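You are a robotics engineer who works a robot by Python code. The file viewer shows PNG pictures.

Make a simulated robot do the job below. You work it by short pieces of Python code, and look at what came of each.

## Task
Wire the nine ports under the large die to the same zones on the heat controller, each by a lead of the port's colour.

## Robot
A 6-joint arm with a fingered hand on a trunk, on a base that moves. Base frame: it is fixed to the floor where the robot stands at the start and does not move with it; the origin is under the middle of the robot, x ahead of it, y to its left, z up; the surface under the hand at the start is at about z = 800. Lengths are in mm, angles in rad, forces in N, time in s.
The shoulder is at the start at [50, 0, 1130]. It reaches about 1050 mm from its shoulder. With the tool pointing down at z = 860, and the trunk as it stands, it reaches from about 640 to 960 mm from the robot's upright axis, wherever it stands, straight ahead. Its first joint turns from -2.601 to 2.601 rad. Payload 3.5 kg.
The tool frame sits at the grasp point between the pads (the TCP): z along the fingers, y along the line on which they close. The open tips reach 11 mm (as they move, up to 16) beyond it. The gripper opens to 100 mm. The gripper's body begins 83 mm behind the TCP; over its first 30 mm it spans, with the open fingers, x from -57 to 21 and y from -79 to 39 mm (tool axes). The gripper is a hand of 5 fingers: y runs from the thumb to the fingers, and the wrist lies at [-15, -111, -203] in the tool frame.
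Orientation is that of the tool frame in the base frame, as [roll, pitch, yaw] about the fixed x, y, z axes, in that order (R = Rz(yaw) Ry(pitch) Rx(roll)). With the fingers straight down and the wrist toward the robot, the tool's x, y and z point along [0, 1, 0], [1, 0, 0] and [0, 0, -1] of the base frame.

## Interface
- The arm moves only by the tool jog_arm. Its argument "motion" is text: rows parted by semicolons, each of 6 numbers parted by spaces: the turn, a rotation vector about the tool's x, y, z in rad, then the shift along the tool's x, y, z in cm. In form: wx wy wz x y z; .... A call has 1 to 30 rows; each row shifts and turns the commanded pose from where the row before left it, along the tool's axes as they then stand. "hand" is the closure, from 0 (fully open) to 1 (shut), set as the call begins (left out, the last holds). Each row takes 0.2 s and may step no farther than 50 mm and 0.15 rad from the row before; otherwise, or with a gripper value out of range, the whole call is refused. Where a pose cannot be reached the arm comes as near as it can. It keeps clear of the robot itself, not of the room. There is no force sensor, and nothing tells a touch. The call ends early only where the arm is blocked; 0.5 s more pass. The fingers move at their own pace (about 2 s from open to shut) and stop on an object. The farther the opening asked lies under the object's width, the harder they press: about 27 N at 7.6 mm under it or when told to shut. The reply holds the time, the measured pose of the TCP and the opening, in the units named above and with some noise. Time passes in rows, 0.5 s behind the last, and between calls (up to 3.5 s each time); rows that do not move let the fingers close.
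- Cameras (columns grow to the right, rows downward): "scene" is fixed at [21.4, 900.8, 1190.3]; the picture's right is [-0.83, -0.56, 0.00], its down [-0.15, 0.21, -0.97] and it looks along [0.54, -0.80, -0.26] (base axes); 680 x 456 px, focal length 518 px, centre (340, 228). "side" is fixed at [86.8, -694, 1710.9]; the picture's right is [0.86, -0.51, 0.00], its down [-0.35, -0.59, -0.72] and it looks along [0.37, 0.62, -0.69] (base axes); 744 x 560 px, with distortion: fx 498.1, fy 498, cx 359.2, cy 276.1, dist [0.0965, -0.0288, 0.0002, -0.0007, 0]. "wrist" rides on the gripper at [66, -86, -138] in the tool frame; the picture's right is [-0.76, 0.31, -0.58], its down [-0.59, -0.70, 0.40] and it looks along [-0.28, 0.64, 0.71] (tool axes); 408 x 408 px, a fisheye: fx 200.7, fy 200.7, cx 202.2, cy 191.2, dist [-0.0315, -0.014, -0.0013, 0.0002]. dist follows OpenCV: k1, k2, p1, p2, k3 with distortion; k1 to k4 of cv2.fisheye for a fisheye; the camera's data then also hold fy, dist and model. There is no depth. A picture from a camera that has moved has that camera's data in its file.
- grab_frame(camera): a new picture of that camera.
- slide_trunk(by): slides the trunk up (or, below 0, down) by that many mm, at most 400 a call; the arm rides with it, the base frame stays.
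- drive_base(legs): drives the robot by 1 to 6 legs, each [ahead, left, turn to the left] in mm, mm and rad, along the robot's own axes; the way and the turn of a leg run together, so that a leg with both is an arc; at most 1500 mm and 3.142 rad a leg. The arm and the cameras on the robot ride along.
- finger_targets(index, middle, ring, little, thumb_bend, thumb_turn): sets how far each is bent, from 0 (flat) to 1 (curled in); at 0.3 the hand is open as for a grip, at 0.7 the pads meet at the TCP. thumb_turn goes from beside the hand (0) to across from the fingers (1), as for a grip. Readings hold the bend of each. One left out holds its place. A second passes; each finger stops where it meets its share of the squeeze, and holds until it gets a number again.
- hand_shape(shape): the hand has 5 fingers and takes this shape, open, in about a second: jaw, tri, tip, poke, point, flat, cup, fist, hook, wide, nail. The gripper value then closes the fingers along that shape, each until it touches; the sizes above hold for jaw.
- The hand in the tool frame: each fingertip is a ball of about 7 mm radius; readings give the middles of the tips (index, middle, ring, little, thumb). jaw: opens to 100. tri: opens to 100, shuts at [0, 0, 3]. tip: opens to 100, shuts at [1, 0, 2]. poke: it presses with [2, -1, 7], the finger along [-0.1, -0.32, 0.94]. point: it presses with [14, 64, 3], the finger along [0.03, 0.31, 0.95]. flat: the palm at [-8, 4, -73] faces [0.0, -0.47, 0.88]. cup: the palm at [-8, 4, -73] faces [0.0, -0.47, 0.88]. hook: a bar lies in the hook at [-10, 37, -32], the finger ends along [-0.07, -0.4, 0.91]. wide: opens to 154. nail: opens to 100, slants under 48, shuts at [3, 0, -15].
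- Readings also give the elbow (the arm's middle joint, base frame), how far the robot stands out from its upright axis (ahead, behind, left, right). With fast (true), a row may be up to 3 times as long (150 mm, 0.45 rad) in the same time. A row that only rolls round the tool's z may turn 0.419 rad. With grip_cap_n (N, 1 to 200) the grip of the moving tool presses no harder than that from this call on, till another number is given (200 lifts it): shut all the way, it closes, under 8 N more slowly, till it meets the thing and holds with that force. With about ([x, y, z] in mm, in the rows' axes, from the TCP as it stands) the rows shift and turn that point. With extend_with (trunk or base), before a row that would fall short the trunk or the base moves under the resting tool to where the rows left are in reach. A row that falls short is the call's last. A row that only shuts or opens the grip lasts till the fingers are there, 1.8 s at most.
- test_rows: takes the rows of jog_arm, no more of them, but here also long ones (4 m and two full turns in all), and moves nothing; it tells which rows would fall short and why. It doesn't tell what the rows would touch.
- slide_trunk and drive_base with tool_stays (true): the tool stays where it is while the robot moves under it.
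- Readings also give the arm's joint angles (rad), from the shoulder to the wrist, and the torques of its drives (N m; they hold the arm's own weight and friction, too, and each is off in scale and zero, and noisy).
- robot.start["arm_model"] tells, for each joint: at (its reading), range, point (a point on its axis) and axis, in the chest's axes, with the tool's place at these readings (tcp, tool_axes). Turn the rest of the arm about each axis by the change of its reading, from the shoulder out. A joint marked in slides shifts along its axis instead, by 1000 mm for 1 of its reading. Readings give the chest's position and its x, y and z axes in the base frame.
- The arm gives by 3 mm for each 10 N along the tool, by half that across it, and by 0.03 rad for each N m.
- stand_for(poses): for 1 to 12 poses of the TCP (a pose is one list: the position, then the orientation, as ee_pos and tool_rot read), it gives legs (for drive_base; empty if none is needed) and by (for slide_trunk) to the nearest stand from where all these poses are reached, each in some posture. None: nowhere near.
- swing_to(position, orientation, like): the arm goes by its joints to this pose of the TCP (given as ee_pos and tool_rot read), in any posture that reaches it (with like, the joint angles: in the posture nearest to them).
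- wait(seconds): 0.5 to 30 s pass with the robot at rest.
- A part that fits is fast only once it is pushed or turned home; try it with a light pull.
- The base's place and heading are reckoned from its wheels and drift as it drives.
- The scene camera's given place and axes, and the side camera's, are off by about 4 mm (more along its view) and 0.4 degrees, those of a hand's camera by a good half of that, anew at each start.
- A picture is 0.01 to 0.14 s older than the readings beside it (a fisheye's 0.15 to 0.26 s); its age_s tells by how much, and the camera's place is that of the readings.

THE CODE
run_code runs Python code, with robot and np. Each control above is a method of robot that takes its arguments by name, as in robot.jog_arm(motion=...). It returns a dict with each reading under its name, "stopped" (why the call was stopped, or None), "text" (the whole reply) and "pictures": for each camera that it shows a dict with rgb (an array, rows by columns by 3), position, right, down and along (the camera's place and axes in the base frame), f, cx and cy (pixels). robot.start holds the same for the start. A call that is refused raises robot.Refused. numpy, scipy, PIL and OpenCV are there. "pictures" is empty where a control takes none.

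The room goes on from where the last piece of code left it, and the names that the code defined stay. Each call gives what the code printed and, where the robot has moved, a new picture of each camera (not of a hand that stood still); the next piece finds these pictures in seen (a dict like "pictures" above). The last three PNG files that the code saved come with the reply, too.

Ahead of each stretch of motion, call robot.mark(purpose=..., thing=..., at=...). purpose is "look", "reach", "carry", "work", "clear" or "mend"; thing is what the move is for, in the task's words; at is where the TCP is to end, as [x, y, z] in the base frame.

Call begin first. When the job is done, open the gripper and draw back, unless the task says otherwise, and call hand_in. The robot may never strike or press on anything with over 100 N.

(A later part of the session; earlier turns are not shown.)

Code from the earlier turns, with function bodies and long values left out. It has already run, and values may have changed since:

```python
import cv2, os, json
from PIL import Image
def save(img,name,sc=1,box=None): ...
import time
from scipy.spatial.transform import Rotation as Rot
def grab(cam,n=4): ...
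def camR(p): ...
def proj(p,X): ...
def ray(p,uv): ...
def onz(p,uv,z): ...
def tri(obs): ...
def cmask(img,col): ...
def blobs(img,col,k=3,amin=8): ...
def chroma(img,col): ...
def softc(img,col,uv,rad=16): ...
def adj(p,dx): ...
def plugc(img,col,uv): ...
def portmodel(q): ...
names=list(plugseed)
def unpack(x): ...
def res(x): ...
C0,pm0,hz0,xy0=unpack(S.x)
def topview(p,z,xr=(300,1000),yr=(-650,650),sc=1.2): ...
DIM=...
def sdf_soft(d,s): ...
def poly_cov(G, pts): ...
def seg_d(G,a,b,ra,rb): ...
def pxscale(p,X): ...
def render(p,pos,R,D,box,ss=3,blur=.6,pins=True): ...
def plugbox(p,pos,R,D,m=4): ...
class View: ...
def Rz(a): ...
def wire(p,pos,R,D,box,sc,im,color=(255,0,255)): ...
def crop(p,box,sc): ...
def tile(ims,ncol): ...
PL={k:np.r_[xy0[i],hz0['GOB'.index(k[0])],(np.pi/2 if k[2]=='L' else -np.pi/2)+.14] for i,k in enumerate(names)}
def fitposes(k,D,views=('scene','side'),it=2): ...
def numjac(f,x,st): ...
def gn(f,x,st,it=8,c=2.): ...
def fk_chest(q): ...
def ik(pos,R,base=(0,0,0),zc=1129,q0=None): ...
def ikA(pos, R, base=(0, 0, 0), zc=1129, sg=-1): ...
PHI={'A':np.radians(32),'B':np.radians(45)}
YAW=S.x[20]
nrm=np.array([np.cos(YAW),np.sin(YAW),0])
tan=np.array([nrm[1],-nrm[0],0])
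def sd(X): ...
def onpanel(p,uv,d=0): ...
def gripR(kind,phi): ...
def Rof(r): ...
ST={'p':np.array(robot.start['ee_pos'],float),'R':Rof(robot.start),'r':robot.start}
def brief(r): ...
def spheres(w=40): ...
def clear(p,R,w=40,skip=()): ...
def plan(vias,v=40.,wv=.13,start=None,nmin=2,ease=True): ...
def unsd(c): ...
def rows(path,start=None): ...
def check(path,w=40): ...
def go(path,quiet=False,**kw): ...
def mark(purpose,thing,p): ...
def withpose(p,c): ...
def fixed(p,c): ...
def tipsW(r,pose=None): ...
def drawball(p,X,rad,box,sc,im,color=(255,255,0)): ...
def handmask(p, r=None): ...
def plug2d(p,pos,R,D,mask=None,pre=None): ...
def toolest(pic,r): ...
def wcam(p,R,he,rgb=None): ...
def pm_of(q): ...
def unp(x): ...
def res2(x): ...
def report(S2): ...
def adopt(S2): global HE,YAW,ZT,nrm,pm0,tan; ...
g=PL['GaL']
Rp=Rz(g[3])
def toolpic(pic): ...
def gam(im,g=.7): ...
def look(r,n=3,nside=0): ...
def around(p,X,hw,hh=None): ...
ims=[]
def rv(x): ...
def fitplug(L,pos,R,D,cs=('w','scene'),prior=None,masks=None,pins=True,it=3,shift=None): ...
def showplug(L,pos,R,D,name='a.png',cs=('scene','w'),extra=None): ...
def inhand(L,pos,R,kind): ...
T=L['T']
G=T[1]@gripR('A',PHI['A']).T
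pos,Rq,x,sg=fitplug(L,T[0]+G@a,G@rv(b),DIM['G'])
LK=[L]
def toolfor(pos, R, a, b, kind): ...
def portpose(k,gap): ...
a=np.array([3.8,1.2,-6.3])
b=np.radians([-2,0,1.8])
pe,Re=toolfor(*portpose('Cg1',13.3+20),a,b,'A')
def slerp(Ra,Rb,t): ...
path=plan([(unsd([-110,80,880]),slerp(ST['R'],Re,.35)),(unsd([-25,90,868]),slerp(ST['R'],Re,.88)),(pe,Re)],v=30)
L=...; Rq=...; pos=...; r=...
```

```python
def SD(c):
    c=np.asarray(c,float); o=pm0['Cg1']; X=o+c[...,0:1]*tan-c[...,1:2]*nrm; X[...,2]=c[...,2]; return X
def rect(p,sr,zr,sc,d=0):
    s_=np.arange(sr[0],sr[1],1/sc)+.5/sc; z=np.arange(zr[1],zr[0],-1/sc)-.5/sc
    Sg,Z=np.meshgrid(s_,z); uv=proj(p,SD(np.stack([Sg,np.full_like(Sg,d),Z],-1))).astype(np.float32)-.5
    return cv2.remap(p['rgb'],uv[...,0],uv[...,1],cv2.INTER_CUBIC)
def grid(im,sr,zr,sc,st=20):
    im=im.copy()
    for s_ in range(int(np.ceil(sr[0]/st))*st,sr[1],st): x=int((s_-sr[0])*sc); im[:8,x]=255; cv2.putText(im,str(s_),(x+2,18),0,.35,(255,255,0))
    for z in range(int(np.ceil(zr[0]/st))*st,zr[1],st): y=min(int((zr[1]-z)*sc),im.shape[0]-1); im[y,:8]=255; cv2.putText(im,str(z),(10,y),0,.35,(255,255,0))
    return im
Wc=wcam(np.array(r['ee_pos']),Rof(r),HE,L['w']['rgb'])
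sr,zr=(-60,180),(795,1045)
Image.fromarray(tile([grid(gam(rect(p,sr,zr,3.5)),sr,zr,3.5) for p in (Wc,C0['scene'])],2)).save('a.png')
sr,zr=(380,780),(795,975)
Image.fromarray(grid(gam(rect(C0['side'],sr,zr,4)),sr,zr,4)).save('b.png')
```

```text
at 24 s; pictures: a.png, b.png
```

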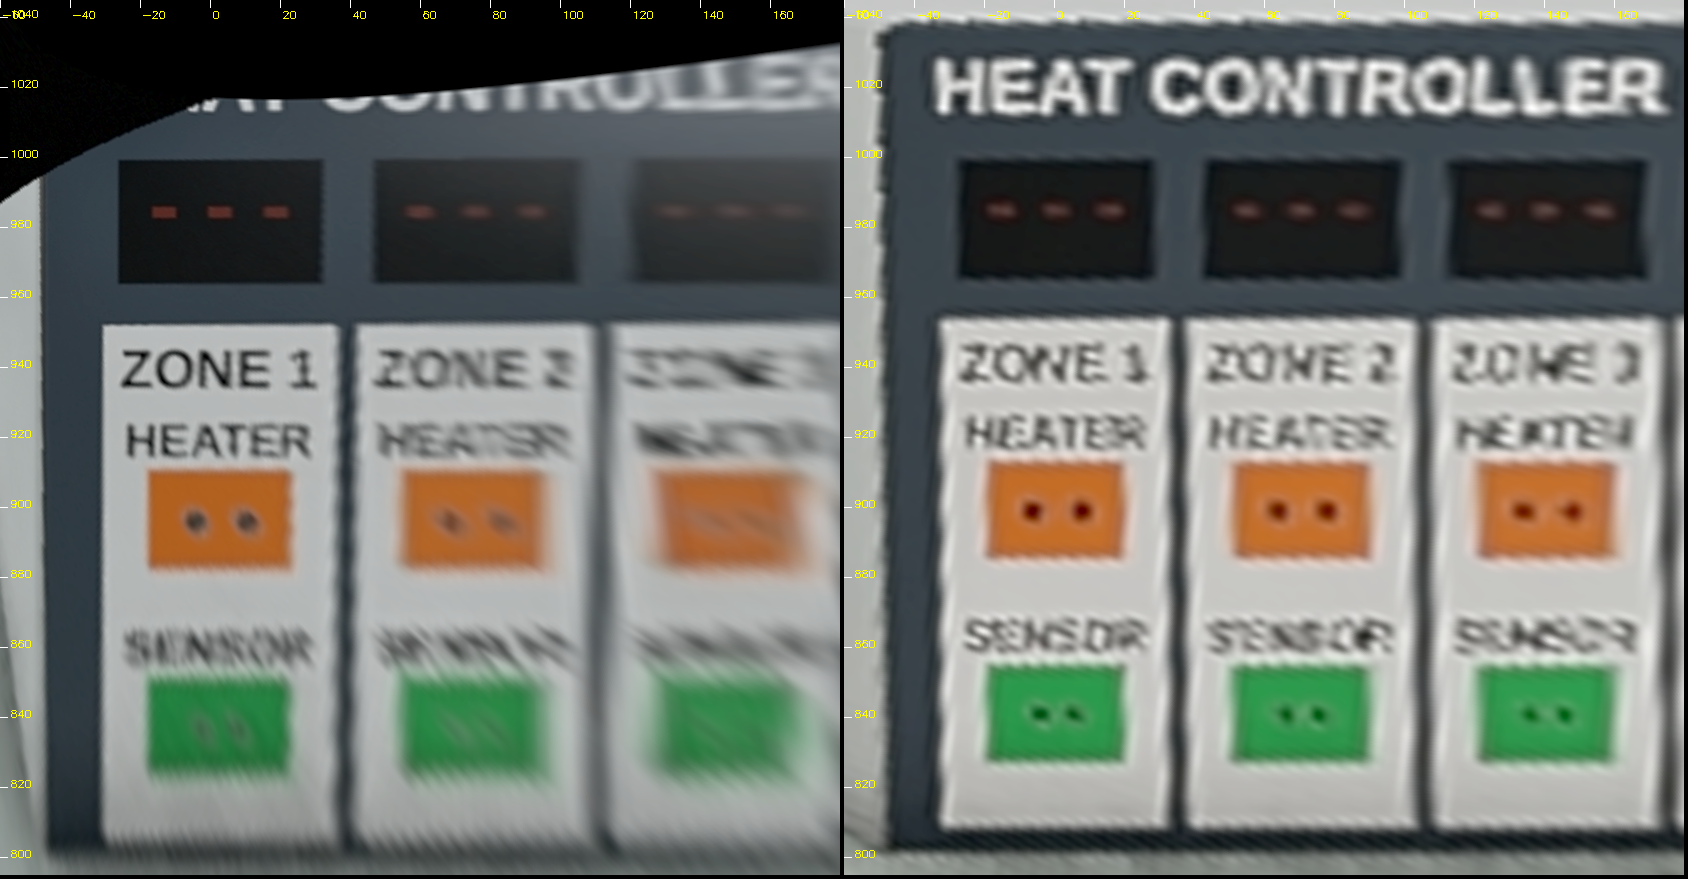

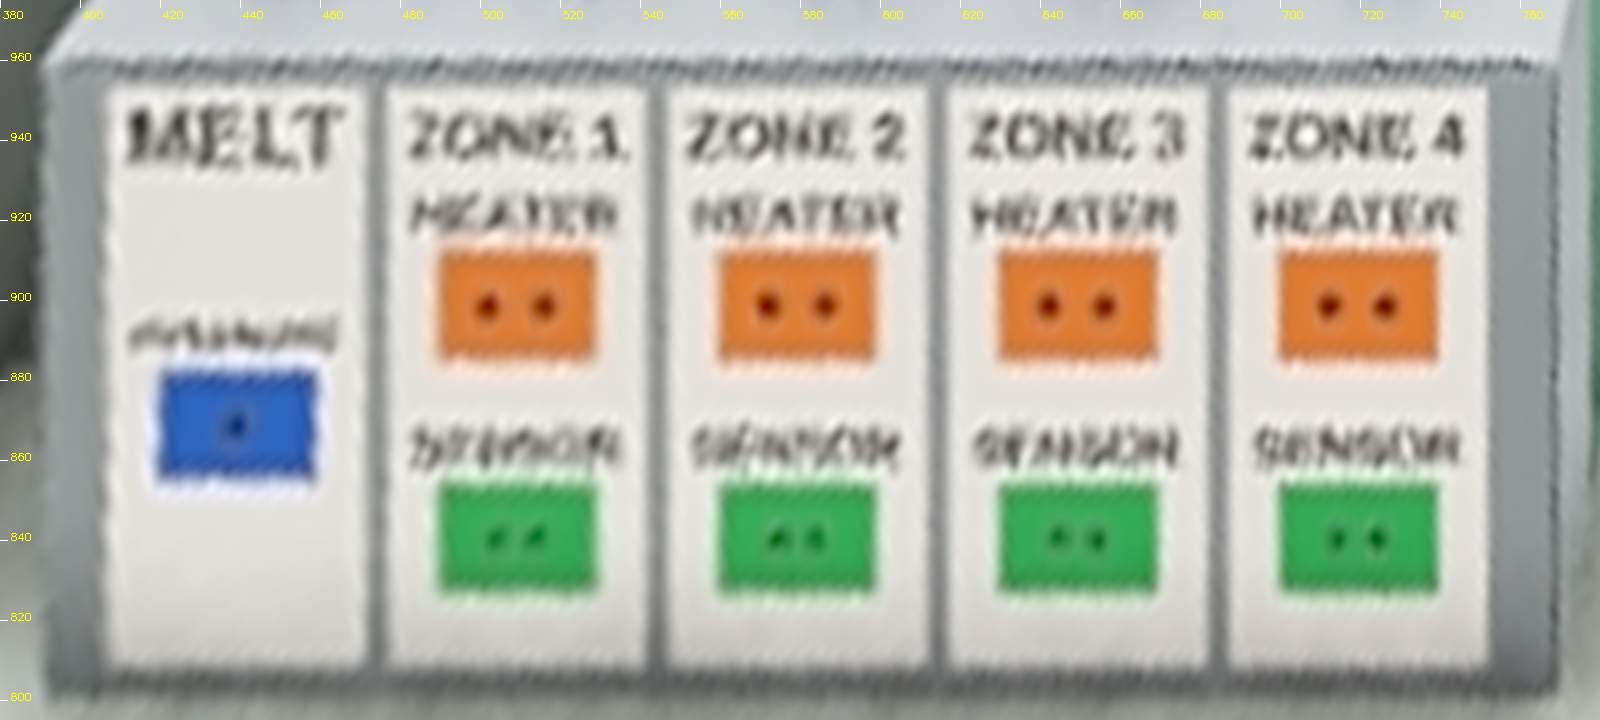

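```python
from scipy.special import ndtr
ZG=lambda:pm0['Cg1'][2]
LAY=dict(pw=20.,ph=14.,cw=33.,ct=113.,cb=-33.,dw=28.,dt=158.5,db=124.5)
COLS=[('C',i*70.) for i in range(5)]+[('D',440+i*70.) for i in range(5)]
PORTS={k:(float(np.round(sd(v)[0]/10)*10),{'g':0.,'o':58.,'b':28.}[k[1]]) for k,v in pm0.items()}
def pancoord(p,uv):
    d=ray(p,uv); o=pm0['Cg1']; t=((o-p['position'])@nrm)/(d@nrm); X=p['position']+d*t[...,None]-o
    return X@tan,X[...,2],t
def bx(v,a,b,sg): return ndtr((v-a)/sg)-ndtr((v-b)/sg)
class Panel:
    def __init__(s,p,mask=None,maxd=700,sig=.85):
        H,W=p['rgb'].shape[:2]; yy,xx=np.mgrid[:H,:W]; uv=np.stack([xx+.5,yy+.5],-1); s.sig=sig
        Sx,Z,t=pancoord(p,uv); gs=np.hypot(*np.gradient(Sx)); gz=np.hypot(*np.gradient(Z))
        ok=(t>0)&(t<maxd)&(gs<9)&(gz<9)
        if mask is not None: ok&=mask
        f=p['rgb'].astype(float); lum=f.mean(-1); F=[]
        def add(kind,par,m,img,minpx=25):
            m=m&ok
            if m.sum()>=minpx: F.append(dict(kind=kind,par=par,uv=uv[m],y=img[m],gs=gs[m],gz=gz[m],m=m))
        for k,(ps,pz) in PORTS.items():
            add('port',(k,ps,pz),(abs(Sx-ps)<np.minimum(21+3*gs,33))&(abs(Z-pz)<np.minimum(15+3*gz,29)),chroma(p['rgb'],k[1]),60)
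        for j,(u,c) in enumerate(COLS):
            add('card',(u,c),(abs(Sx-c)<26)&(Z>108)&(Z<(121 if u=='C' else 117))&(gz<2.6),lum)
            add('card',(u,c),(abs(Sx-c)<26)&(Z>-37.5)&(Z<-22)&(gz<2.6),lum)
            for e in ([-35,35] if j%5==0 else [35]):
                for z0,z1 in ((-25,10),(28,70),(70,106)):
                    add('card',(u,c),(abs(Sx-c-e)<7)&(Z>z0)&(Z<z1)&(gs<2.8),lum)
            if u=='C': add('disp',(u,c),(abs(Sx-c)<34)&(Z>119)&(Z<164)&~((abs(Sx-c)<23)&(Z>133)&(Z<153))&(gs<2.6),lum,60)
        s.F=[]
        for q in F:
            cv_=s.cov(q,*pancoord(p,q['uv'])[:2],LAY,np.zeros(3))[:,0]
            if cv_.max()-cv_.min()>.5 and (cv_>cv_.mean()).sum()>6 and (cv_<cv_.mean()).sum()>6: s.F.append(q)
        s.p=p; s.uv=np.concatenate([q['uv'] for q in s.F]); s.dirs=ray(p,s.uv)@camR(p).T; s.idx=np.cumsum([0]+[len(q['y']) for q in s.F])
    def cov(s,q,Sx,Z,Ly,dil):
        gs,gz=q['gs'],q['gz']; ss,sz=gs*s.sig,gz*s.sig
        if q['kind']=='port':
            k,ps,pz=q['par']; ss,sz=ss*1.2,sz*1.2; e=dil[0]
            c=bx(Sx-ps,-Ly['pw']-e*gs,Ly['pw']+e*gs,ss)*bx(Z-pz,-Ly['ph']-e*gz,Ly['ph']+e*gz,sz)
            hs={'o':[-7,7],'g':[-4.7,4.7],'b':[0]}[k[1]]
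            h=sum(bx(Sx-ps-a,-2.4,2.4,ss) for a in hs)*bx(Z-pz,-2.4,2.4,sz); return np.stack([c,h],-1)
        u,c0=q['par']
        if q['kind']=='card':
            e=dil[1]; c=sum(bx(Sx-c,-Ly['cw']-e*gs,Ly['cw']+e*gs,ss) for uu,c in COLS if uu==u and abs(c-c0)<80)*bx(Z,Ly['cb']-e*gz,Ly['ct']+e*gz,sz)
            return np.stack([c,c*(Z-Z.mean())/50,c*(Sx-Sx.mean())/50][:1],-1)
        e=dil[2]; c=bx(Sx-c0,-Ly['dw']-e*gs,Ly['dw']+e*gs,ss)*bx(Z,Ly['db']-e*gz,Ly['dt']+e*gz,sz); return np.stack([c],-1)
    def res(s,p,Ly=None,dil=np.zeros(3),per=False):
        Ly=Ly or LAY; d=s.dirs@camR(p); o=pm0['Cg1']; t=((o-p['position'])@nrm)/(d@nrm); X=p['position']+d*t[:,None]-o; Sx,Z=X@tan,X[:,2]; out=[]
        for j,q in enumerate(s.F):
            a,b=s.idx[j],s.idx[j+1]; A=np.c_[s.cov(q,Sx[a:b],Z[a:b],Ly,dil),np.ones(b-a)]
            if q['kind']=='disp': A=np.c_[A,(Sx[a:b]-q['par'][1])/30,(Z[a:b]-140)/30]
            w=q.get('w',np.ones(b-a)); c=np.linalg.solve((A*w[:,None]).T@A+1e-4*np.eye(A.shape[1]),(A*w[:,None]).T@q['y'])
            if 'sc' not in q or per: q['sc']=np.hypot(.045*abs(c[0]),1.5)
            rr=(A@c-q['y'])/q['sc']
            if per: q['w']=1/(1+(rr/3)**2); q['rms']=np.sqrt(np.mean(rr**2)); q['c']=c
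            out.append(rr*np.sqrt(w)*.5)
        return np.concatenate(out)
DIL=np.zeros(3)
def locate(T,rgb,mask,he=None,pri=(2.5,.006),verbose=True):
    """tool pose from the panel in the wrist picture"""
    he=HE if he is None else he; x=np.zeros(9); x[6:]=DIL; TT=lambda x:(T[0]+x[:3],rv(x[3:6])@T[1])
    for sig in (2.2,1.3,.85,.85):
        Pn=Panel(wcam(*TT(x),he,rgb),mask,sig=sig); Pn.res(wcam(*TT(x),he),dil=x[6:],per=True)
        if sig<1: 
            Pn.F=[q for q in Pn.F if q['rms']<3.]; Pn.uv=np.concatenate([q['uv'] for q in Pn.F]); Pn.dirs=ray(Pn.p,Pn.uv)@camR(Pn.p).T; Pn.idx=np.cumsum([0]+[len(q['y']) for q in Pn.F])
        f=lambda x:np.r_[Pn.res(wcam(*TT(x),he),dil=x[6:]),x[:3]/pri[0],x[3:6]/pri[1],(x[6:]-DIL)/.05]
        x,rr,cov=gn(f,x,[.05]*3+[.0003]*3+[.02]*3,5,c=1.5)
    if verbose: print('locate d',sd(TT(x)[0])-sd(T[0]),'rot',np.degrees(x[3:6]),'dil',x[6:],'sig',np.sqrt(np.diag(cov))[:3],len(Pn.F),'feat rms',np.sqrt(np.mean(rr**2))*2)
    return TT(x),Pn
def geomask(p,T,w,extra=()):
    H,W=p['rgb'].shape[:2]; yy,xx=np.mgrid[:H,:W]; uv=np.stack([xx+.5,yy+.5],-1); d=ray(p,uv); m=np.hypot(xx+.5-p['cx'],yy+.5-p['cy'])<203
    for X,rad in extra:
        v=X-p['position']; n=np.linalg.norm(v); m&=(d@v/n)<np.cos(np.arcsin(min(rad/n,1)))
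    poly=np.array([(176,262),(186,236),(192,214),(218,180),(255,143),(285,142),(315,162),(365,185),(408,183),(408,360),(335,360),(320,310),(283,275),(225,292),(190,280)],np.int32)
    hm=np.zeros((H,W),np.uint8); cv2.fillPoly(hm,[poly],1); return m&(hm==0)
Te=(np.array(r['ee_pos']),Rof(r)); G=Te[1]@gripR('A',PHI['A']).T; pos=Te[0]+G@a
mk=geomask(L['w'],Te,10,[(pos,22),(pos+G[:,0]*20,14)])
t=time.time(); Tl,Pn=locate(Te,L['w']['rgb'],mk); print(time.time()-t)
for q in Pn.F: print(q['kind'],q['par'],len(q['y']),round(q['rms'],2),end=' | ')
Wl=wcam(*Tl,HE,L['w']['rgb'])
lk=list(LAY)
f=lambda x:np.r_[Pn.res(wcam(Tl[0]+x[:3],rv(x[3:6])@Tl[1],HE),dict(zip(lk,x[6:14])),x[14:]),x[:3]/2,x[3:6]/.006,(x[6:14]-np.array([LAY[k] for k in lk]))/1,x[14:]/.2]
x,rr,cov=gn(f,np.r_[np.zeros(6),[LAY[k] for k in lk],np.zeros(3)],[.05]*3+[.0003]*3+[.05]*8+[.02]*3,8,c=1.5); print('\n',x,np.sqrt(np.diag(cov)),np.sqrt(np.mean(rr**2))*2)
for c in ('scene','side'):
    Pc=Panel(C0[c],maxd=2500,sig=.7); Pc.res(C0[c],per=True)
    f=lambda x:np.r_[Pc.res(C0[c],dict(zip(lk,x[:8])),x[8:]),(x[:8]-np.array([LAY[k] for k in lk]))/1,x[8:]/.2]
    x,rr,cov=gn(f,np.r_[[LAY[k] for k in lk],np.zeros(3)],[.05]*8+[.02]*3,8,c=1.5); print(c,x,np.sqrt(np.mean(rr**2))*2,len(Pc.F))
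sr,zr=(-60,180),(795,1045)
im=gam(L['w']['rgb']).copy()
for q in Pn.F: im[q['m']]=(im[q['m']]*.6+np.array([100,0,100])).astype(np.uint8)
Image.fromarray(tile([grid(gam(rect(Wl,sr,zr,3.5)),sr,zr,3.5),cv2.resize(im,None,fx=2,fy=2)],2)).save('a.png')
```

```text
locate d [-1.218 -1.131  0.756] rot [0.262 0.375 0.234] dil [-0.057 -0.447  0.339] sig [0.018 0.02  0.015] 20 feat rms 0.8491401283466867
2.638298511505127
port ('Cg1', 0.0, 0.0) 866 1.3 | port ('Cg2', 70.0, 0.0) 636 1.26 | port ('Cg3', 140.0, 0.0) 410 1.27 | port ('Cg4', 210.0, 0.0) 236 1.57 | port ('Co1', 0.0, 58.0) 1611 1.32 | port ('Co2', 70.0, 58.0) 854 1.17 | port ('Co3', 140.0, 58.0) 471 1.2 | port ('Co4', 210.0, 58.0) 272 1.18 | card ('C', 0.0) 1313 0.79 | card ('C', 0.0) 198 1.42 | card ('C', 0.0) 612 0.6 | card ('C', 0.0) 1098 0.86 | card ('C', 0.0) 132 1.35 | card ('C', 0.0) 300 0.89 | card ('C', 0.0) 393 0.95 | disp ('C', 0.0) 5231 0.75 | card ('C', 70.0) 376 0.7 | disp ('C', 70.0) 1275 1.37 | card ('C', 140.0) 140 0.76 | card ('C', 210.0) 64 0.65 | 
 [  0.824  -0.846  -1.282  -0.003  -0.001  -0.002  19.799  13.791  32.167 111.834 -32.988  27.971 157.406 123.367  -0.025   0.093   0.087] [0.041 0.042 0.06  0.    0.    0.    0.048 0.052 0.049 0.058 1.    0.045 0.068 0.053 0.026 0.04  0.048] 0.7949851440786777
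scene [ 19.722  13.774  32.088 112.397 -32.695  27.776 158.256 124.187  -0.108   0.069   0.039] 1.0176164981169407 35
side [ 19.672  13.604  31.243 113.    -33.     28.    158.5   124.5     0.113   0.592   0.   ] 1.048808104278485 35
at 24 s; pictures: a.png
```

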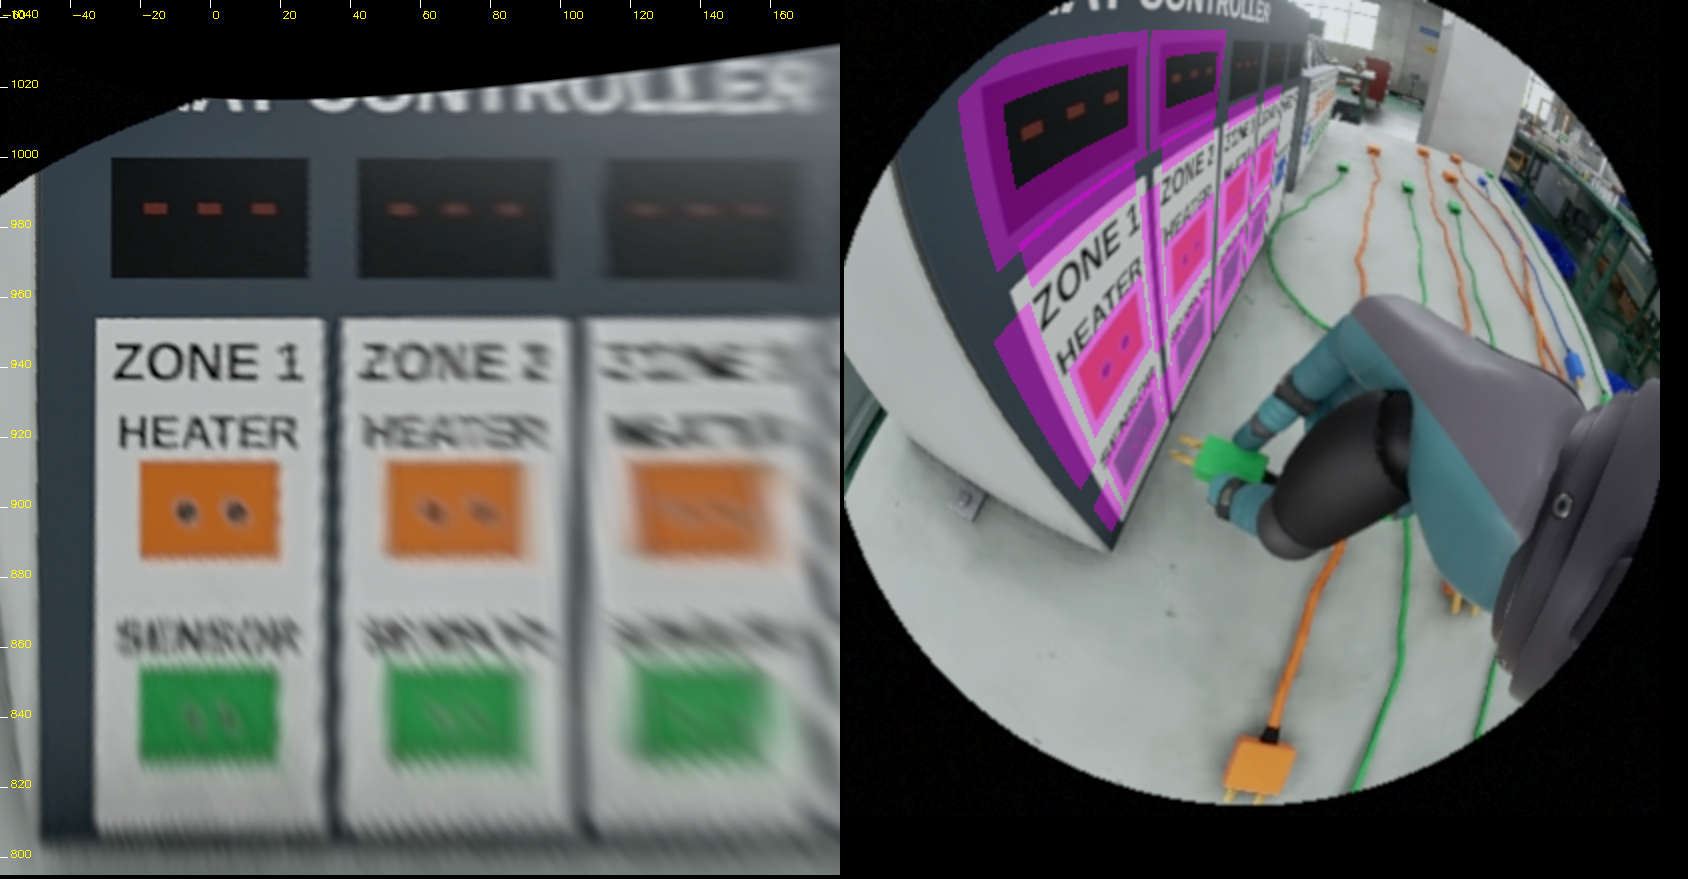

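```python
LAY.update(pw=19.9,ph=13.9,cw=32.1,ct=112.,cb=-32.,dw=28.,dt=158.,db=124.); DIL=np.array([-.05,0.03,.05])
def summaries(p,mask,sig=.85,maxd=800,floor=.12):
    """per feature: panel point, observed pixel, whitening matrix"""
    Pn=Panel(p,mask,maxd=maxd,sig=sig); out=[]
    for q in Pn.F:
        Sx,Z,_=pancoord(p,q['uv']); n=len(Sx); w=np.ones(n); x=np.zeros(2); gs,gz=np.median(q['gs']),np.median(q['gz'])
        def rs(x):
            A=np.c_[Pn.cov(q,Sx-x[0],Z-x[1],LAY,DIL),np.ones(n)]
            if q['kind']=='disp': A=np.c_[A,(Sx-q['par'][1])/30,(Z-140)/30]
            c=np.linalg.solve((A*w[:,None]).T@A+1e-4*np.eye(A.shape[1]),(A*w[:,None]).T@q['y']); return A@c-q['y'],c
        for it in range(7):
            r0,c=rs(x); sc=np.hypot(.05*abs(c[0]),1.5); w=1/(1+(r0/sc/2.5)**2); r0,c=rs(x)
            J=np.stack([(rs(x+e)[0]-r0)/e.sum() for e in (np.array([.05*gs,0]),np.array([0,.05*gz]))],-1)/sc
            H=(J*w[:,None]).T@J; d=-np.linalg.solve(H+np.diag([1/(3*gs)**2,1/(3*gz)**2]),(J*w[:,None]).T@(r0/sc)); x=x+d
        rms=np.sqrt(np.mean((r0/sc)**2))
        if rms>2.6 or (q['kind']=='port' and c[0]<40) or (q['kind']=='card' and c[0]<20) or (q['kind']=='disp' and c[0]>-8): continue
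        cv_=Pn.cov(q,Sx,Z,LAY,DIL)[:,0]; ew=cv_*(1-cv_)+1e-9; c0=np.array([(Sx*ew).sum(),(Z*ew).sum()])/ew.sum()
        if q['kind']=='port': c0=np.array(q['par'][1:])
        W_=lambda c:SD([c[0],0,ZG()+c[1]])
        uv=proj(p,W_(c0+x)); Jp=np.stack([proj(p,W_(c0+x+e))-uv for e in (np.array([.1,0]),np.array([0,.1]))],-1)/.1
        Cm=np.linalg.inv(H/max(rms,.7)**2/4+1e-4*np.eye(2))+.1**2*np.eye(2); Cp=Jp@Cm@Jp.T+floor**2*np.eye(2)
        out.append(dict(kind=q['kind'],par=q['par'],c=c0,uv=uv,Wh=np.linalg.cholesky(np.linalg.inv(Cp)).T,x=x))
    return out
STATIC=set(names)-{'GaL','GaR'}
def plugobs(p,mask,ks):
    out=[]
    for k in ks:
        pos=PL[k][:3]; q=proj(p,pos)
        if not(8<q[0]<400 and 8<q[1]<400): continue
        V=proj(p,pos+np.array([[a_,b_,0] for a_ in(-15,15,0) for b_ in(-9,9)])@Rz(PL[k][3]).T).astype(int).clip(0,407)
        if not mask[V[:,1],V[:,0]].all(): continue
        if chroma(p['rgb'],k[0].lower())[int(q[1]),int(q[0])]<35: continue
        try: uv=plug2d(p,pos,Rz(PL[k][3]),DIM[k[0]],mask)
        except Exception as e: continue
        out.append(dict(kind='plug',par=k,X=pos.copy(),uv=uv,Wh=np.eye(2)/np.hypot(.2,.5*pxscale(p,pos))))
    return out
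def locate(T,rgb,mask,ks=(),pri=(2.,.005),verbose=True,sigs=(2.,1.1,.85)):
    x=np.zeros(6); TT=lambda x:(T[0]+x[:3],rv(x[3:6])@T[1]); ob2=[]
    for i,sig in enumerate(sigs):
        p=wcam(*TT(x),HE,rgb); ob=summaries(p,mask,sig)
        if i==len(sigs)-1: ob2=plugobs(p,mask,ks)
        for o in ob: o['X']=SD([o['c'][0],0,ZG()+o['c'][1]])
        ob+=ob2
        def f(x):
            q=proj(wcam(*TT(x),HE),np.array([o['X'] for o in ob])); return np.concatenate([o['Wh']@(q[j]-o['uv']) for j,o in enumerate(ob)]+[x[:3]/pri[0],x[3:]/pri[1]])
        x,rr,cov=gn(f,x,[.02]*3+[.0001]*3,10,c=1.5)
    if verbose: print('locate sdz',sd(TT(x)[0])-sd(T[0]),'rot',np.degrees(x[3:6]),'sig',np.sqrt(np.diag(cov))[:3],len(ob),'obs; rms',np.sqrt(np.mean(rr**2)).round(2))
    for j,o in enumerate(ob): o['res']=rr[2*j:2*j+2]
    return TT(x),ob
Tl,ob=locate(Te,L['w']['rgb'],mk); 
Tl,ob=locate(Te,L['w']['rgb'],mk,STATIC)
for o in ob: print(o['kind'],o['par'],o['res'].round(1),end=' | ')
L['Tl']=Tl; L['ob']=ob; L['w']=wcam(*Tl,HE,L['w']['rgb']); L['T']=Tl
G=Tl[1]@gripR('A',PHI['A']).T
def rel(pos,Rq,k):
    D=DIM[k[1].upper()]; tip=pos+Rq[:,0]*(D['L']/2+D['pl']); e=sd(tip)-sd(pm0[k])
    return 'pin tip ds %.2f d %.2f dz %.2f; roll/pitch/yaw %s'%(*e,np.degrees(Rot.from_matrix(Rz(YAW).T@Rq).as_rotvec()).round(1))
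print()
for cs,pr in ((('w',),[5,5,5,.3,.3,.3]),(('w',),[5,5,.3,.05,.1,.3]),(('w','scene'),[5,5,5,.3,.3,.3])):
    pos,Rq,x,sg=fitplug(L,Tl[0]+G@a,G@rv(b),DIM['G'],cs=cs,prior=pr); print(cs,*[np.round(v,3) for v in inhand(L,pos,Rq,'A')],sg,rel(pos,Rq,'Cg1'))
showplug(L,pos,Rq,DIM['G'])
```

```text
locate sdz [-0.656 -1.313  0.152] rot [0.227 0.446 0.236] sig [0.109 0.1   0.106] 20 obs; rms 2.18
locate sdz [-0.606 -1.484  0.048] rot [0.229 0.425 0.143] sig [0.096 0.095 0.1  ] 29 obs; rms 2.01
port ('Cg1', 0.0, 0.0) [ 0.  -0.5] | port ('Cg2', 70.0, 0.0) [-0.5  0.9] | port ('Cg3', 140.0, 0.0) [-0.6  1.2] | port ('Cg4', 210.0, 0.0) [-0.2  0.4] | port ('Co1', 0.0, 58.0) [-0.1  0.3] | port ('Co2', 70.0, 58.0) [-0.5  0.3] | port ('Co3', 140.0, 58.0) [-0.7 -0.1] | port ('Co4', 210.0, 58.0) [-0.2 -0.7] | card ('C', 0.0) [1.9 0. ] | card ('C', 0.0) [ 6.5 10.3] | card ('C', 0.0) [ 1.1 -0. ] | card ('C', 0.0) [0.8 0. ] | card ('C', 0.0) [0.5 8.4] | card ('C', 0.0) [-0.5  0. ] | card ('C', 0.0) [-0.6  0. ] | disp ('C', 0.0) [-0.1 -1.3] | card ('C', 70.0) [0.6 0. ] | disp ('C', 70.0) [-0.5 -2.5] | card ('C', 140.0) [-0.6 -0.2] | card ('C', 210.0) [-1.4 -0.6] | plug OaR [ 0.4 -0.9] | plug OaL [-0.9 -2.4] | plug GcR [0.2 0.5] | plug OdR [0.8 1.4] | plug BaR [-0.1  0.7] | plug GdR [0.1 1.1] | plug GbR [0.6 0.6] | plug ObR [0.8 0.3] | plug OcR [ 0.3 -0.1] | 
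('w',) [ 4.129  2.429 -4.308] [-0.016 -0.042 -0.029] [0.106 0.27  0.49  0.024 0.009 0.006] pin tip ds 2.30 d 17.76 dz 2.96; roll/pitch/yaw [ 1.2 -2.  -3.5]
('w',) [ 4.568  1.291 -6.234] [-0.034 -0.042 -0.025] [0.08  0.16  0.261 0.023 0.01  0.006] pin tip ds 3.25 d 17.36 dz 0.99; roll/pitch/yaw [ 0.2 -2.  -3.3]
('w', 'scene') [ 4.518  1.343 -6.051] [-0.042 -0.036 -0.025] [0.087 0.187 0.313 0.024 0.011 0.006] pin tip ds 3.21 d 17.40 dz 1.01; roll/pitch/yaw [-0.2 -1.6 -3.3]
at 24 s; pictures: a.png
```

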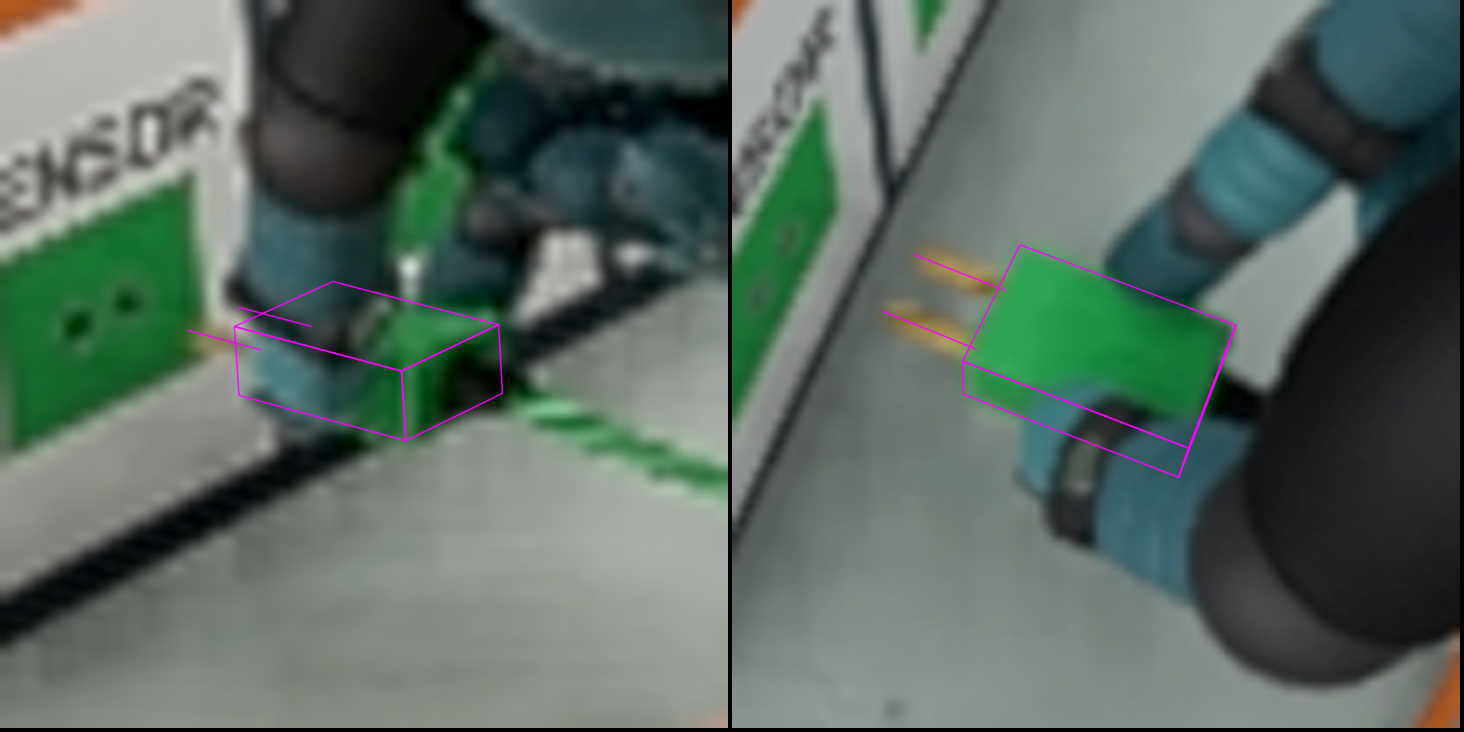

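```python
_summ=summaries
def summaries(p,mask,sig=.85,maxd=800,floor=.12):
    return [o for o in _summ(p,mask,sig,maxd,floor) if not(o['kind']=='card' and o['c'][1]<12)]
def target(L,pos,Rq,k,gap,off=(0,0),rot=1.):
    """commanded tool pose that brings the plug's face to `gap` before port k"""
    D=DIM[k[1].upper()]; Rd=rv(Rot.from_matrix(Rz(YAW)@Rq.T).as_rotvec()*rot) if np.isscalar(rot) else rv(Rz(YAW)@(Rot.from_matrix(Rz(YAW).T@Rz(YAW)@(Rz(YAW).T@Rq).T).as_rotvec()*np.array(rot)))
    R2=Rd@Rq; tip=pm0[k]-nrm*(gap-D['pl'])+tan*off[0]+np.array([0,0,off[1]]); pos2=tip-R2[:,0]*(D['L']/2+D['pl'])
    Tl=L['T']; pn=pos2+Rd@(Tl[0]-pos); return L['cmd'][0]+pn-Tl[0], Rd@L['cmd'][1]
def measure(r,k,kind,a,b,cs=('w',),pr=(3,3,.3,.04,.08,.15),n=4,nside=0,pins=True,ks=None,extra=(),L=None,sigs=(2.,1.1,.85)):
    if L is None: L=look(r,n,nside); LK.append(L)
    D=DIM[k[1].upper()]
    Te=(np.array(r['ee_pos'])+BOFF[0],rv(BOFF[1])@Rof(r)); G=Te[1]@gripR(kind,PHI[kind]).T; pos=Te[0]+G@a
    ex=[(pos,22),(pos+G[:,0]*20,14)]+[(pm0[j]-nrm*d_,rr_) for j in FILLED for d_,rr_ in((8,19),(24,19),(45,10))]+list(extra)
    mk=geomask(wcam(*Te,HE,L['w']['rgb']),Te,10,ex); L['mk']=mk
    Tl,ob=locate(Te,L['w']['rgb'],mk,STATIC if ks is None else ks,sigs=sigs)
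    L['ob']=ob; L['w']=wcam(*Tl,HE,L['w']['rgb']); L['T']=Tl; G=Tl[1]@gripR(kind,PHI[kind]).T
    pos,Rq,x,sg=fitplug(L,Tl[0]+G@a,G@rv(b),D,cs=cs,prior=pr,pins=pins); a2,b2=inhand(L,pos,Rq,kind)
    print('in hand',a2.round(2),np.degrees(b2).round(1),'sig',sg.round(2)); print(rel(pos,Rq,k)); L['plug']=(pos,Rq); L['k']=k; L['kind']=kind; L['ab']=(a2,b2)
    return L,pos,Rq,a2,b2
def holes(k):
    def ex(p,b,sc,im):
        for s_ in {'o':[-7,7],'g':[-4.7,4.7],'b':[0]}[k[1]]:
            q=(proj(p,pm0[k]+tan*s_)-b[:2])*sc; cv2.circle(im,(int(q[0]),int(q[1])),3,(255,255,0),-1)
    return ex
BOFF=[np.zeros(3),np.zeros(3)]; FILLED=[]
L,pos,Rq,a,b=measure(r,'Cg1','A',a,b,cs=('w','scene'),L=L)
tg=target(L,pos,Rq,'Cg1',13.3+3,rot=(0,.5,1))
print(sd(tg[0])-sd(ST['p']))
path=plan([tg],v=8)
if check(path,15):
    r=go(path); L,pos,Rq,a,b=measure(r,'Cg1','A',a,b,cs=('w','scene'),nside=4,pr=(.5,.5,.3,.03,.03,.05))
    showplug(L,pos,Rq,DIM['G'],extra=holes('Cg1'))
    Image.fromarray(tile([gam(crop(L[c],around(L[c],pm0['Cg1'],hw),sc)) for c,hw,sc in(('scene',20,16),('w',40,8),('side',16,20))],3)).save('b.png')
```

```text
locate sdz [-0.622 -1.528  0.055] rot [0.234 0.399 0.136] sig [0.102 0.099 0.103] 26 obs; rms 0.74
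in hand [ 4.56  1.21 -6.23] [-2.2 -2.  -1.4] sig [0.07 0.14 0.22 0.02 0.01 0.01]
pin tip ds 3.30 d 17.32 dz 0.79; roll/pitch/yaw [-0.1 -1.6 -3.2]
[ -1.466 -14.432  -0.346]
4 rows; clearance {'ctl': (28.3, 4, 3), 'table': (37.9, 4, 3)} every row is in reach
t 25.0 stopped None ee [729.2, 355.8, 846.9] w 9.1 q [-0.674, 1.412, 0.0, 0.223, -0.803, -1.353, 2.396] chest [-0.3, 1.6, 1130.0]
  tips [[0.8, 11.5, 2.9], [-7.9, -15.5, -49.5], [-22.7, -18.7, -54.7], [-32.7, -17.2, -62.8], [0.5, -14.5, 3.1]] bend [0.66, 1.0, 1.0, 1.0, 0.63, 1.0] tau [-0.09, 18.08, 0.7, -3.86, -0.94, -0.16, 0.24]
  meas-cmd [ 1.1 -1.1 -0.2] rot deg [0.14 0.02 0.07]
locate sdz [-0.446  0.776  2.022] rot [ 0.042  0.206 -0.156] sig [0.101 0.109 0.101] 26 obs; rms 1.04
in hand [ 4.25  1.36 -6.32] [-2.8 -2.3 -1.1] sig [0.08 0.14 0.22 0.02 0.01 0.01]
pin tip ds -1.14 d 5.16 dz 1.99; roll/pitch/yaw [-0.6 -1.3  0.2]
at 25 s; pictures: scene, wrist, side, a.png, b.png
```

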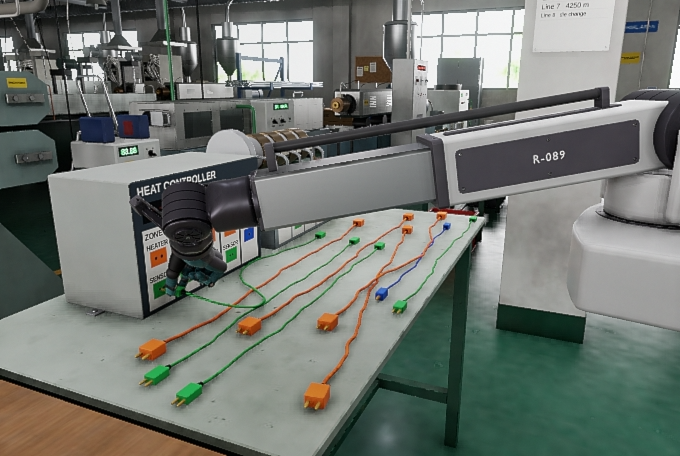

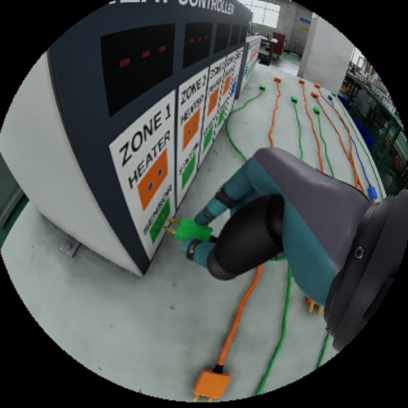

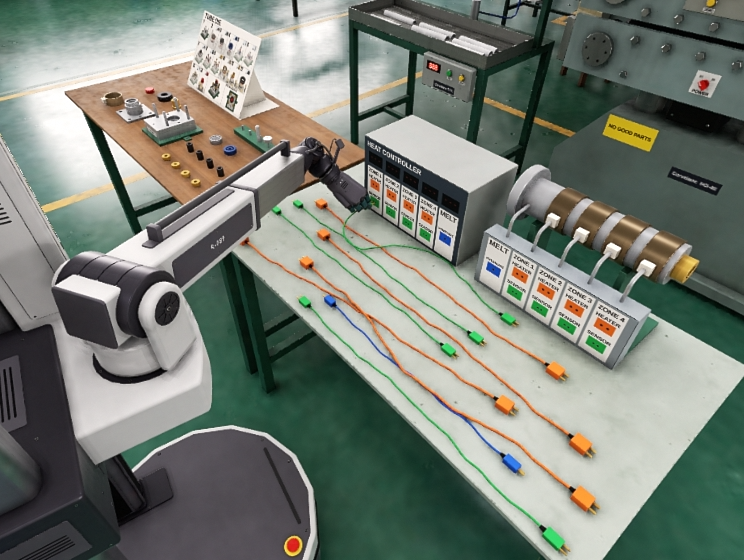

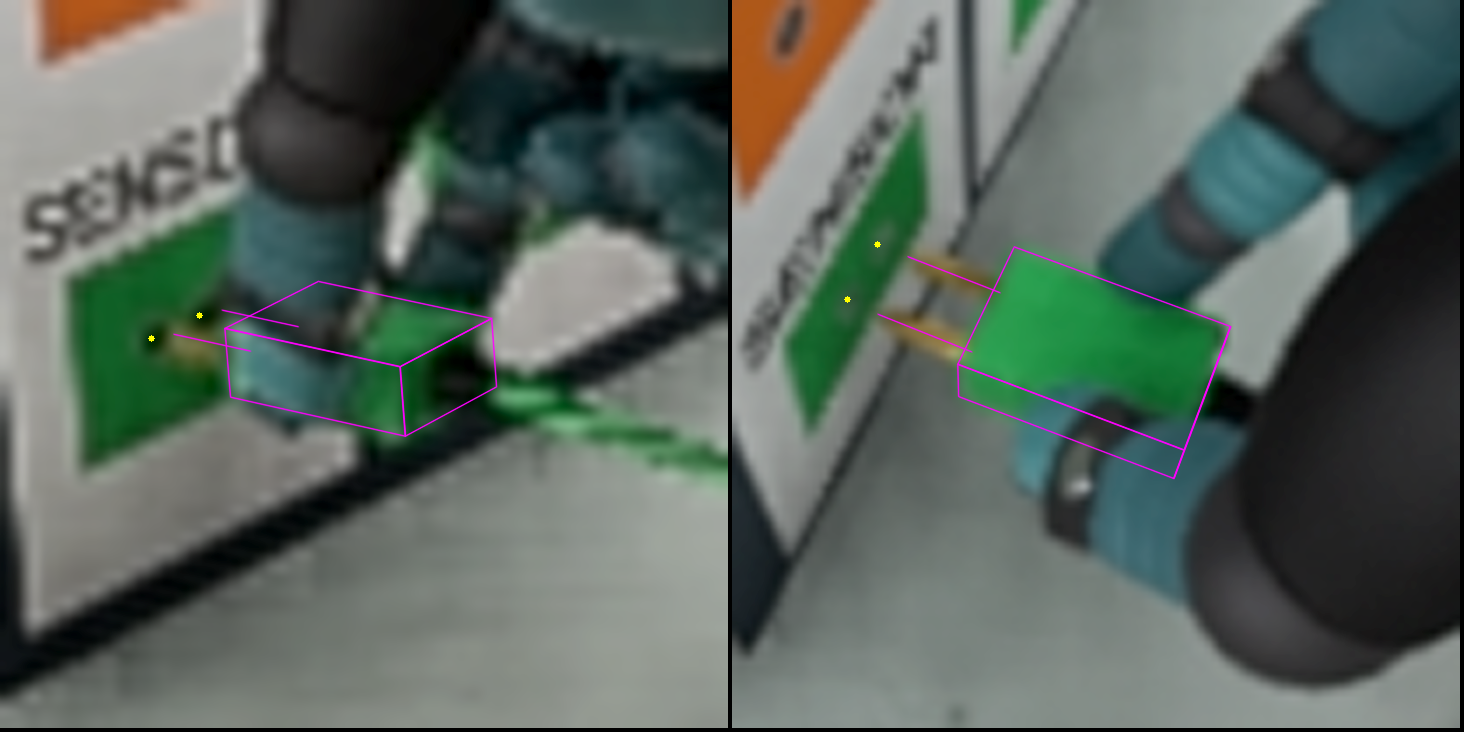

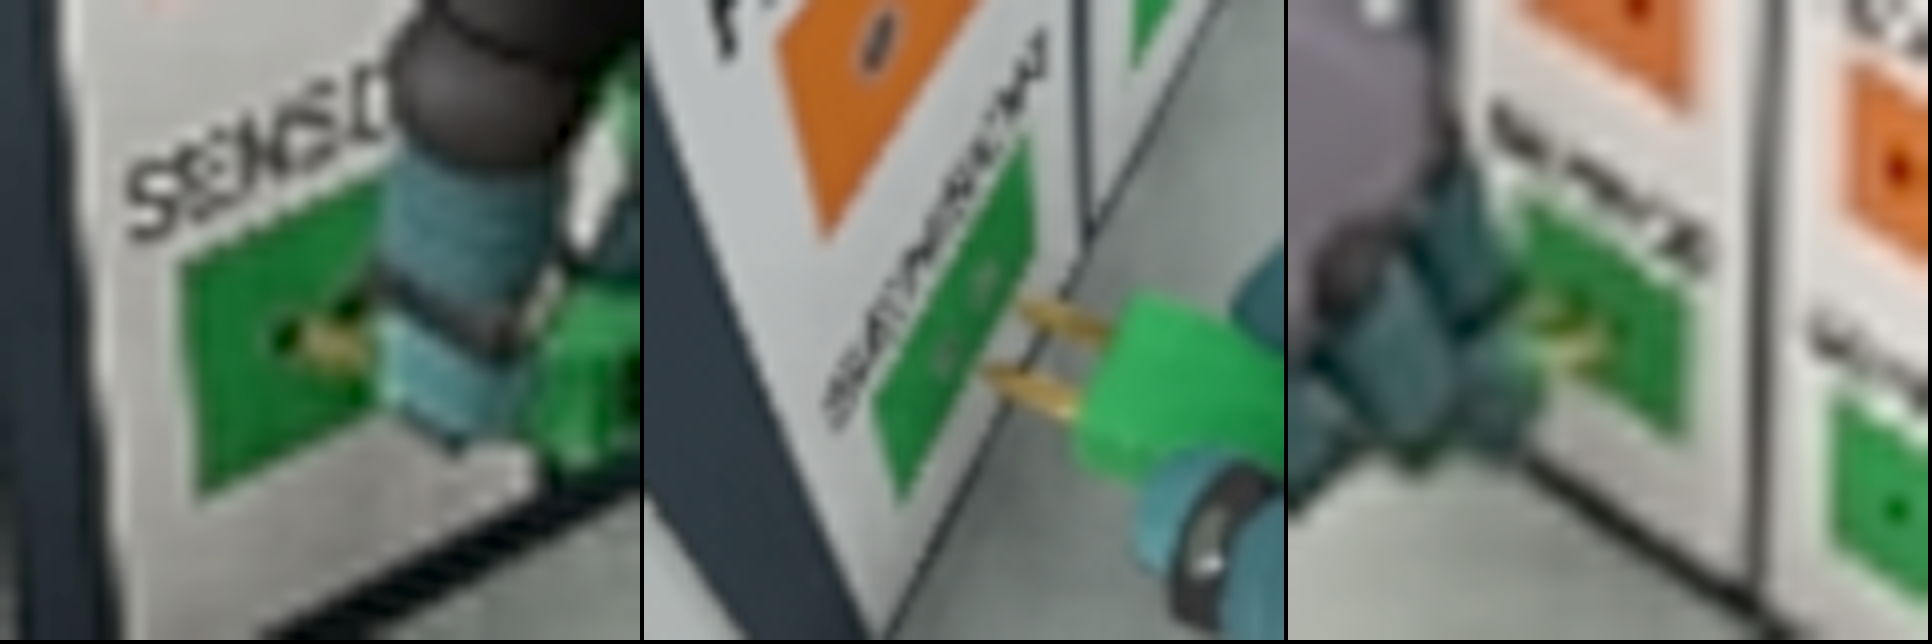

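```python
for LL in LK[-2:]:
    print(sd(LL['T'][0]),sd(np.array(LL['r']['ee_pos'])),sd(toolpic(LL['raw'])[0]),sd(LL['cmd'][0]),[np.abs(q['rgb'].astype(float)-LL['raw']['all'][-1]['rgb']).mean().round(2) for q in LL['raw']['all']])
    print(' '.join('%s%s%s'%(o['kind'],o['par'] if o['kind']=='plug' else o['c'].round(0),o['res'].round(1)) for o in LL['ob']))
def featX(o,th):
    if o['kind']=='plug': return o['X']
    c=o['c']
    if o['kind']=='port': return SD([c[0],th[0],ZG()+c[1]])
    if o['kind']=='disp': return SD([c[0],th[2],ZG()+c[1]+th[4]])
    top=c[1]>108; edge=(not top) and abs(c[0]-o['par'][1]+32)<3 and o['par'][1] in(0,440)
    return SD([c[0]-(th[5] if edge else 0),th[1],ZG()+c[1]+(th[3] if top else 0)])
Vs=LK[-2:]
def f(x):
    rr=[x[:6]/np.array([.5,.5,.5,.4,.5,.3])]
    for i,LL in enumerate(Vs):
        d=x[6+6*i:12+6*i]; T=(np.array(LL['r']['ee_pos'])+d[:3],rv(d[3:])@Rof(LL['r'])); p=wcam(*T,HE); q=proj(p,np.array([featX(o,x) for o in LL['ob']]))
        rr+=[o['Wh']@(q[j]-o['uv']) for j,o in enumerate(LL['ob'])]+[d[:3]/2,d[3:]/.005]
    return np.concatenate(rr)
x,rr,cov=gn(f,np.zeros(18),[.02]*6+([.02]*3+[.0001]*3)*2,15,c=1.5)
print(x[:6],np.sqrt(np.diag(cov))[:6],np.sqrt(np.mean(rr**2)))
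for i in range(2): d=x[6+6*i:12+6*i]; print(d[:3]@tan,-d[:3]@nrm,d[2],np.degrees(d[3:]),np.sqrt(np.diag(cov))[6+6*i:9+6*i])
sr,zr=(-60,130),(795,1045)
Image.fromarray(tile([grid(gam(rect(LL['w'],sr,zr,4)),sr,zr,4) for LL in Vs],2)).save('a.png')
```

```text
[  3.024  49.925 847.455] [  3.645  51.453 847.4  ] [  3.497  52.374 847.166] [  1.299  51.939 847.479] [np.float64(3.86), np.float64(15.76), np.float64(1.0), np.float64(0.0)]
port[0. 0.][ 0.4 -0.4] port[70.  0.][-0.3  1. ] port[140.   0.][-0.4  1.3] port[210.   0.][-0.1  0.4] port[ 0. 58.][0.2 0.5] port[70. 58.][-0.4  0.4] port[140.  58.][-0.6 -0. ] port[210.  58.][-0.2 -0.6] card[ -3. 112.][2.1 0. ] card[-32.  51.][ 1.3 -0. ] card[-32.  89.][ 0.9 -0. ] card[35. 50.][-0.3  0. ] card[35. 89.][-0.5  0. ] disp[ -5. 141.][-0.2 -1.1] card[ 67. 112.][0.7 0. ] disp[ 64. 141.][-0.7 -2.3] card[138. 112.][-0.5 -0.1] card[209. 112.][-1.4 -0.9] plugOaR[ 0.4 -0.9] plugGcR[0.3 0.4] plugOdR[0.7 1.3] plugBaR[-0.1  0.5] plugGdR[-0.1  0.8] plugGbR[0.6 0.5] plugObR[0.8 0.2] plugOcR[ 0.2 -0.3]
[  0.678  37.353 848.922] [  1.124  36.577 846.9  ] [  2.901  37.42  849.666] [ -0.167  37.507 847.133] [np.float64(5.77), np.float64(6.65), np.float64(0.92), np.float64(0.0)]
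port[0. 0.][ 0.3 -0.9] port[70.  0.][-1.3  2.6] port[140.   0.][-0.3  0.4] port[210.   0.][2.4 2. ] port[ 0. 58.][0.2 0.9] port[70. 58.][-0.1  0. ] port[140.  58.][-0.5 -0.2] port[210.  58.][-0.  -0.1] card[ -3. 112.][2.5 0. ] card[-32.  51.][ 1. -0.] card[-32.  90.][0.7 0. ] card[35. 50.][-0.3  0. ] card[35. 89.][-0.5  0. ] disp[ -5. 141.][-0.  -0.7] card[ 68. 112.][-0.1  3. ] disp[ 52. 141.][-0.6 -2.4] card[138. 112.][-0.6 -0.4] card[208. 112.][-1.1 -1.3] plugOaR[ 0.3 -1.4] plugGcR[-0.1  0.4] plugOdR[0.9 1.1] plugBaR[-1.   0.4] plugGdR[1.3 2.3] plugGbR[ 0.4 -0.1] plugObR[0.5 0.2] plugOcR[-0.7 -0.5]
[ 0.214  0.262  0.287 -0.117 -0.491  0.115] [0.231 0.242 0.256 0.136 0.155 0.105] 0.7494886835474723
-0.45278426469194644 -1.4753393202884235 -0.328348251484404 [0.186 0.315 0.118] [0.284 0.144 0.188]
-0.2635087977546096 0.8291999205468759 1.6222619128267675 [-0.011  0.114 -0.174] [0.279 0.156 0.188]
at 25 s; pictures: a.png
```

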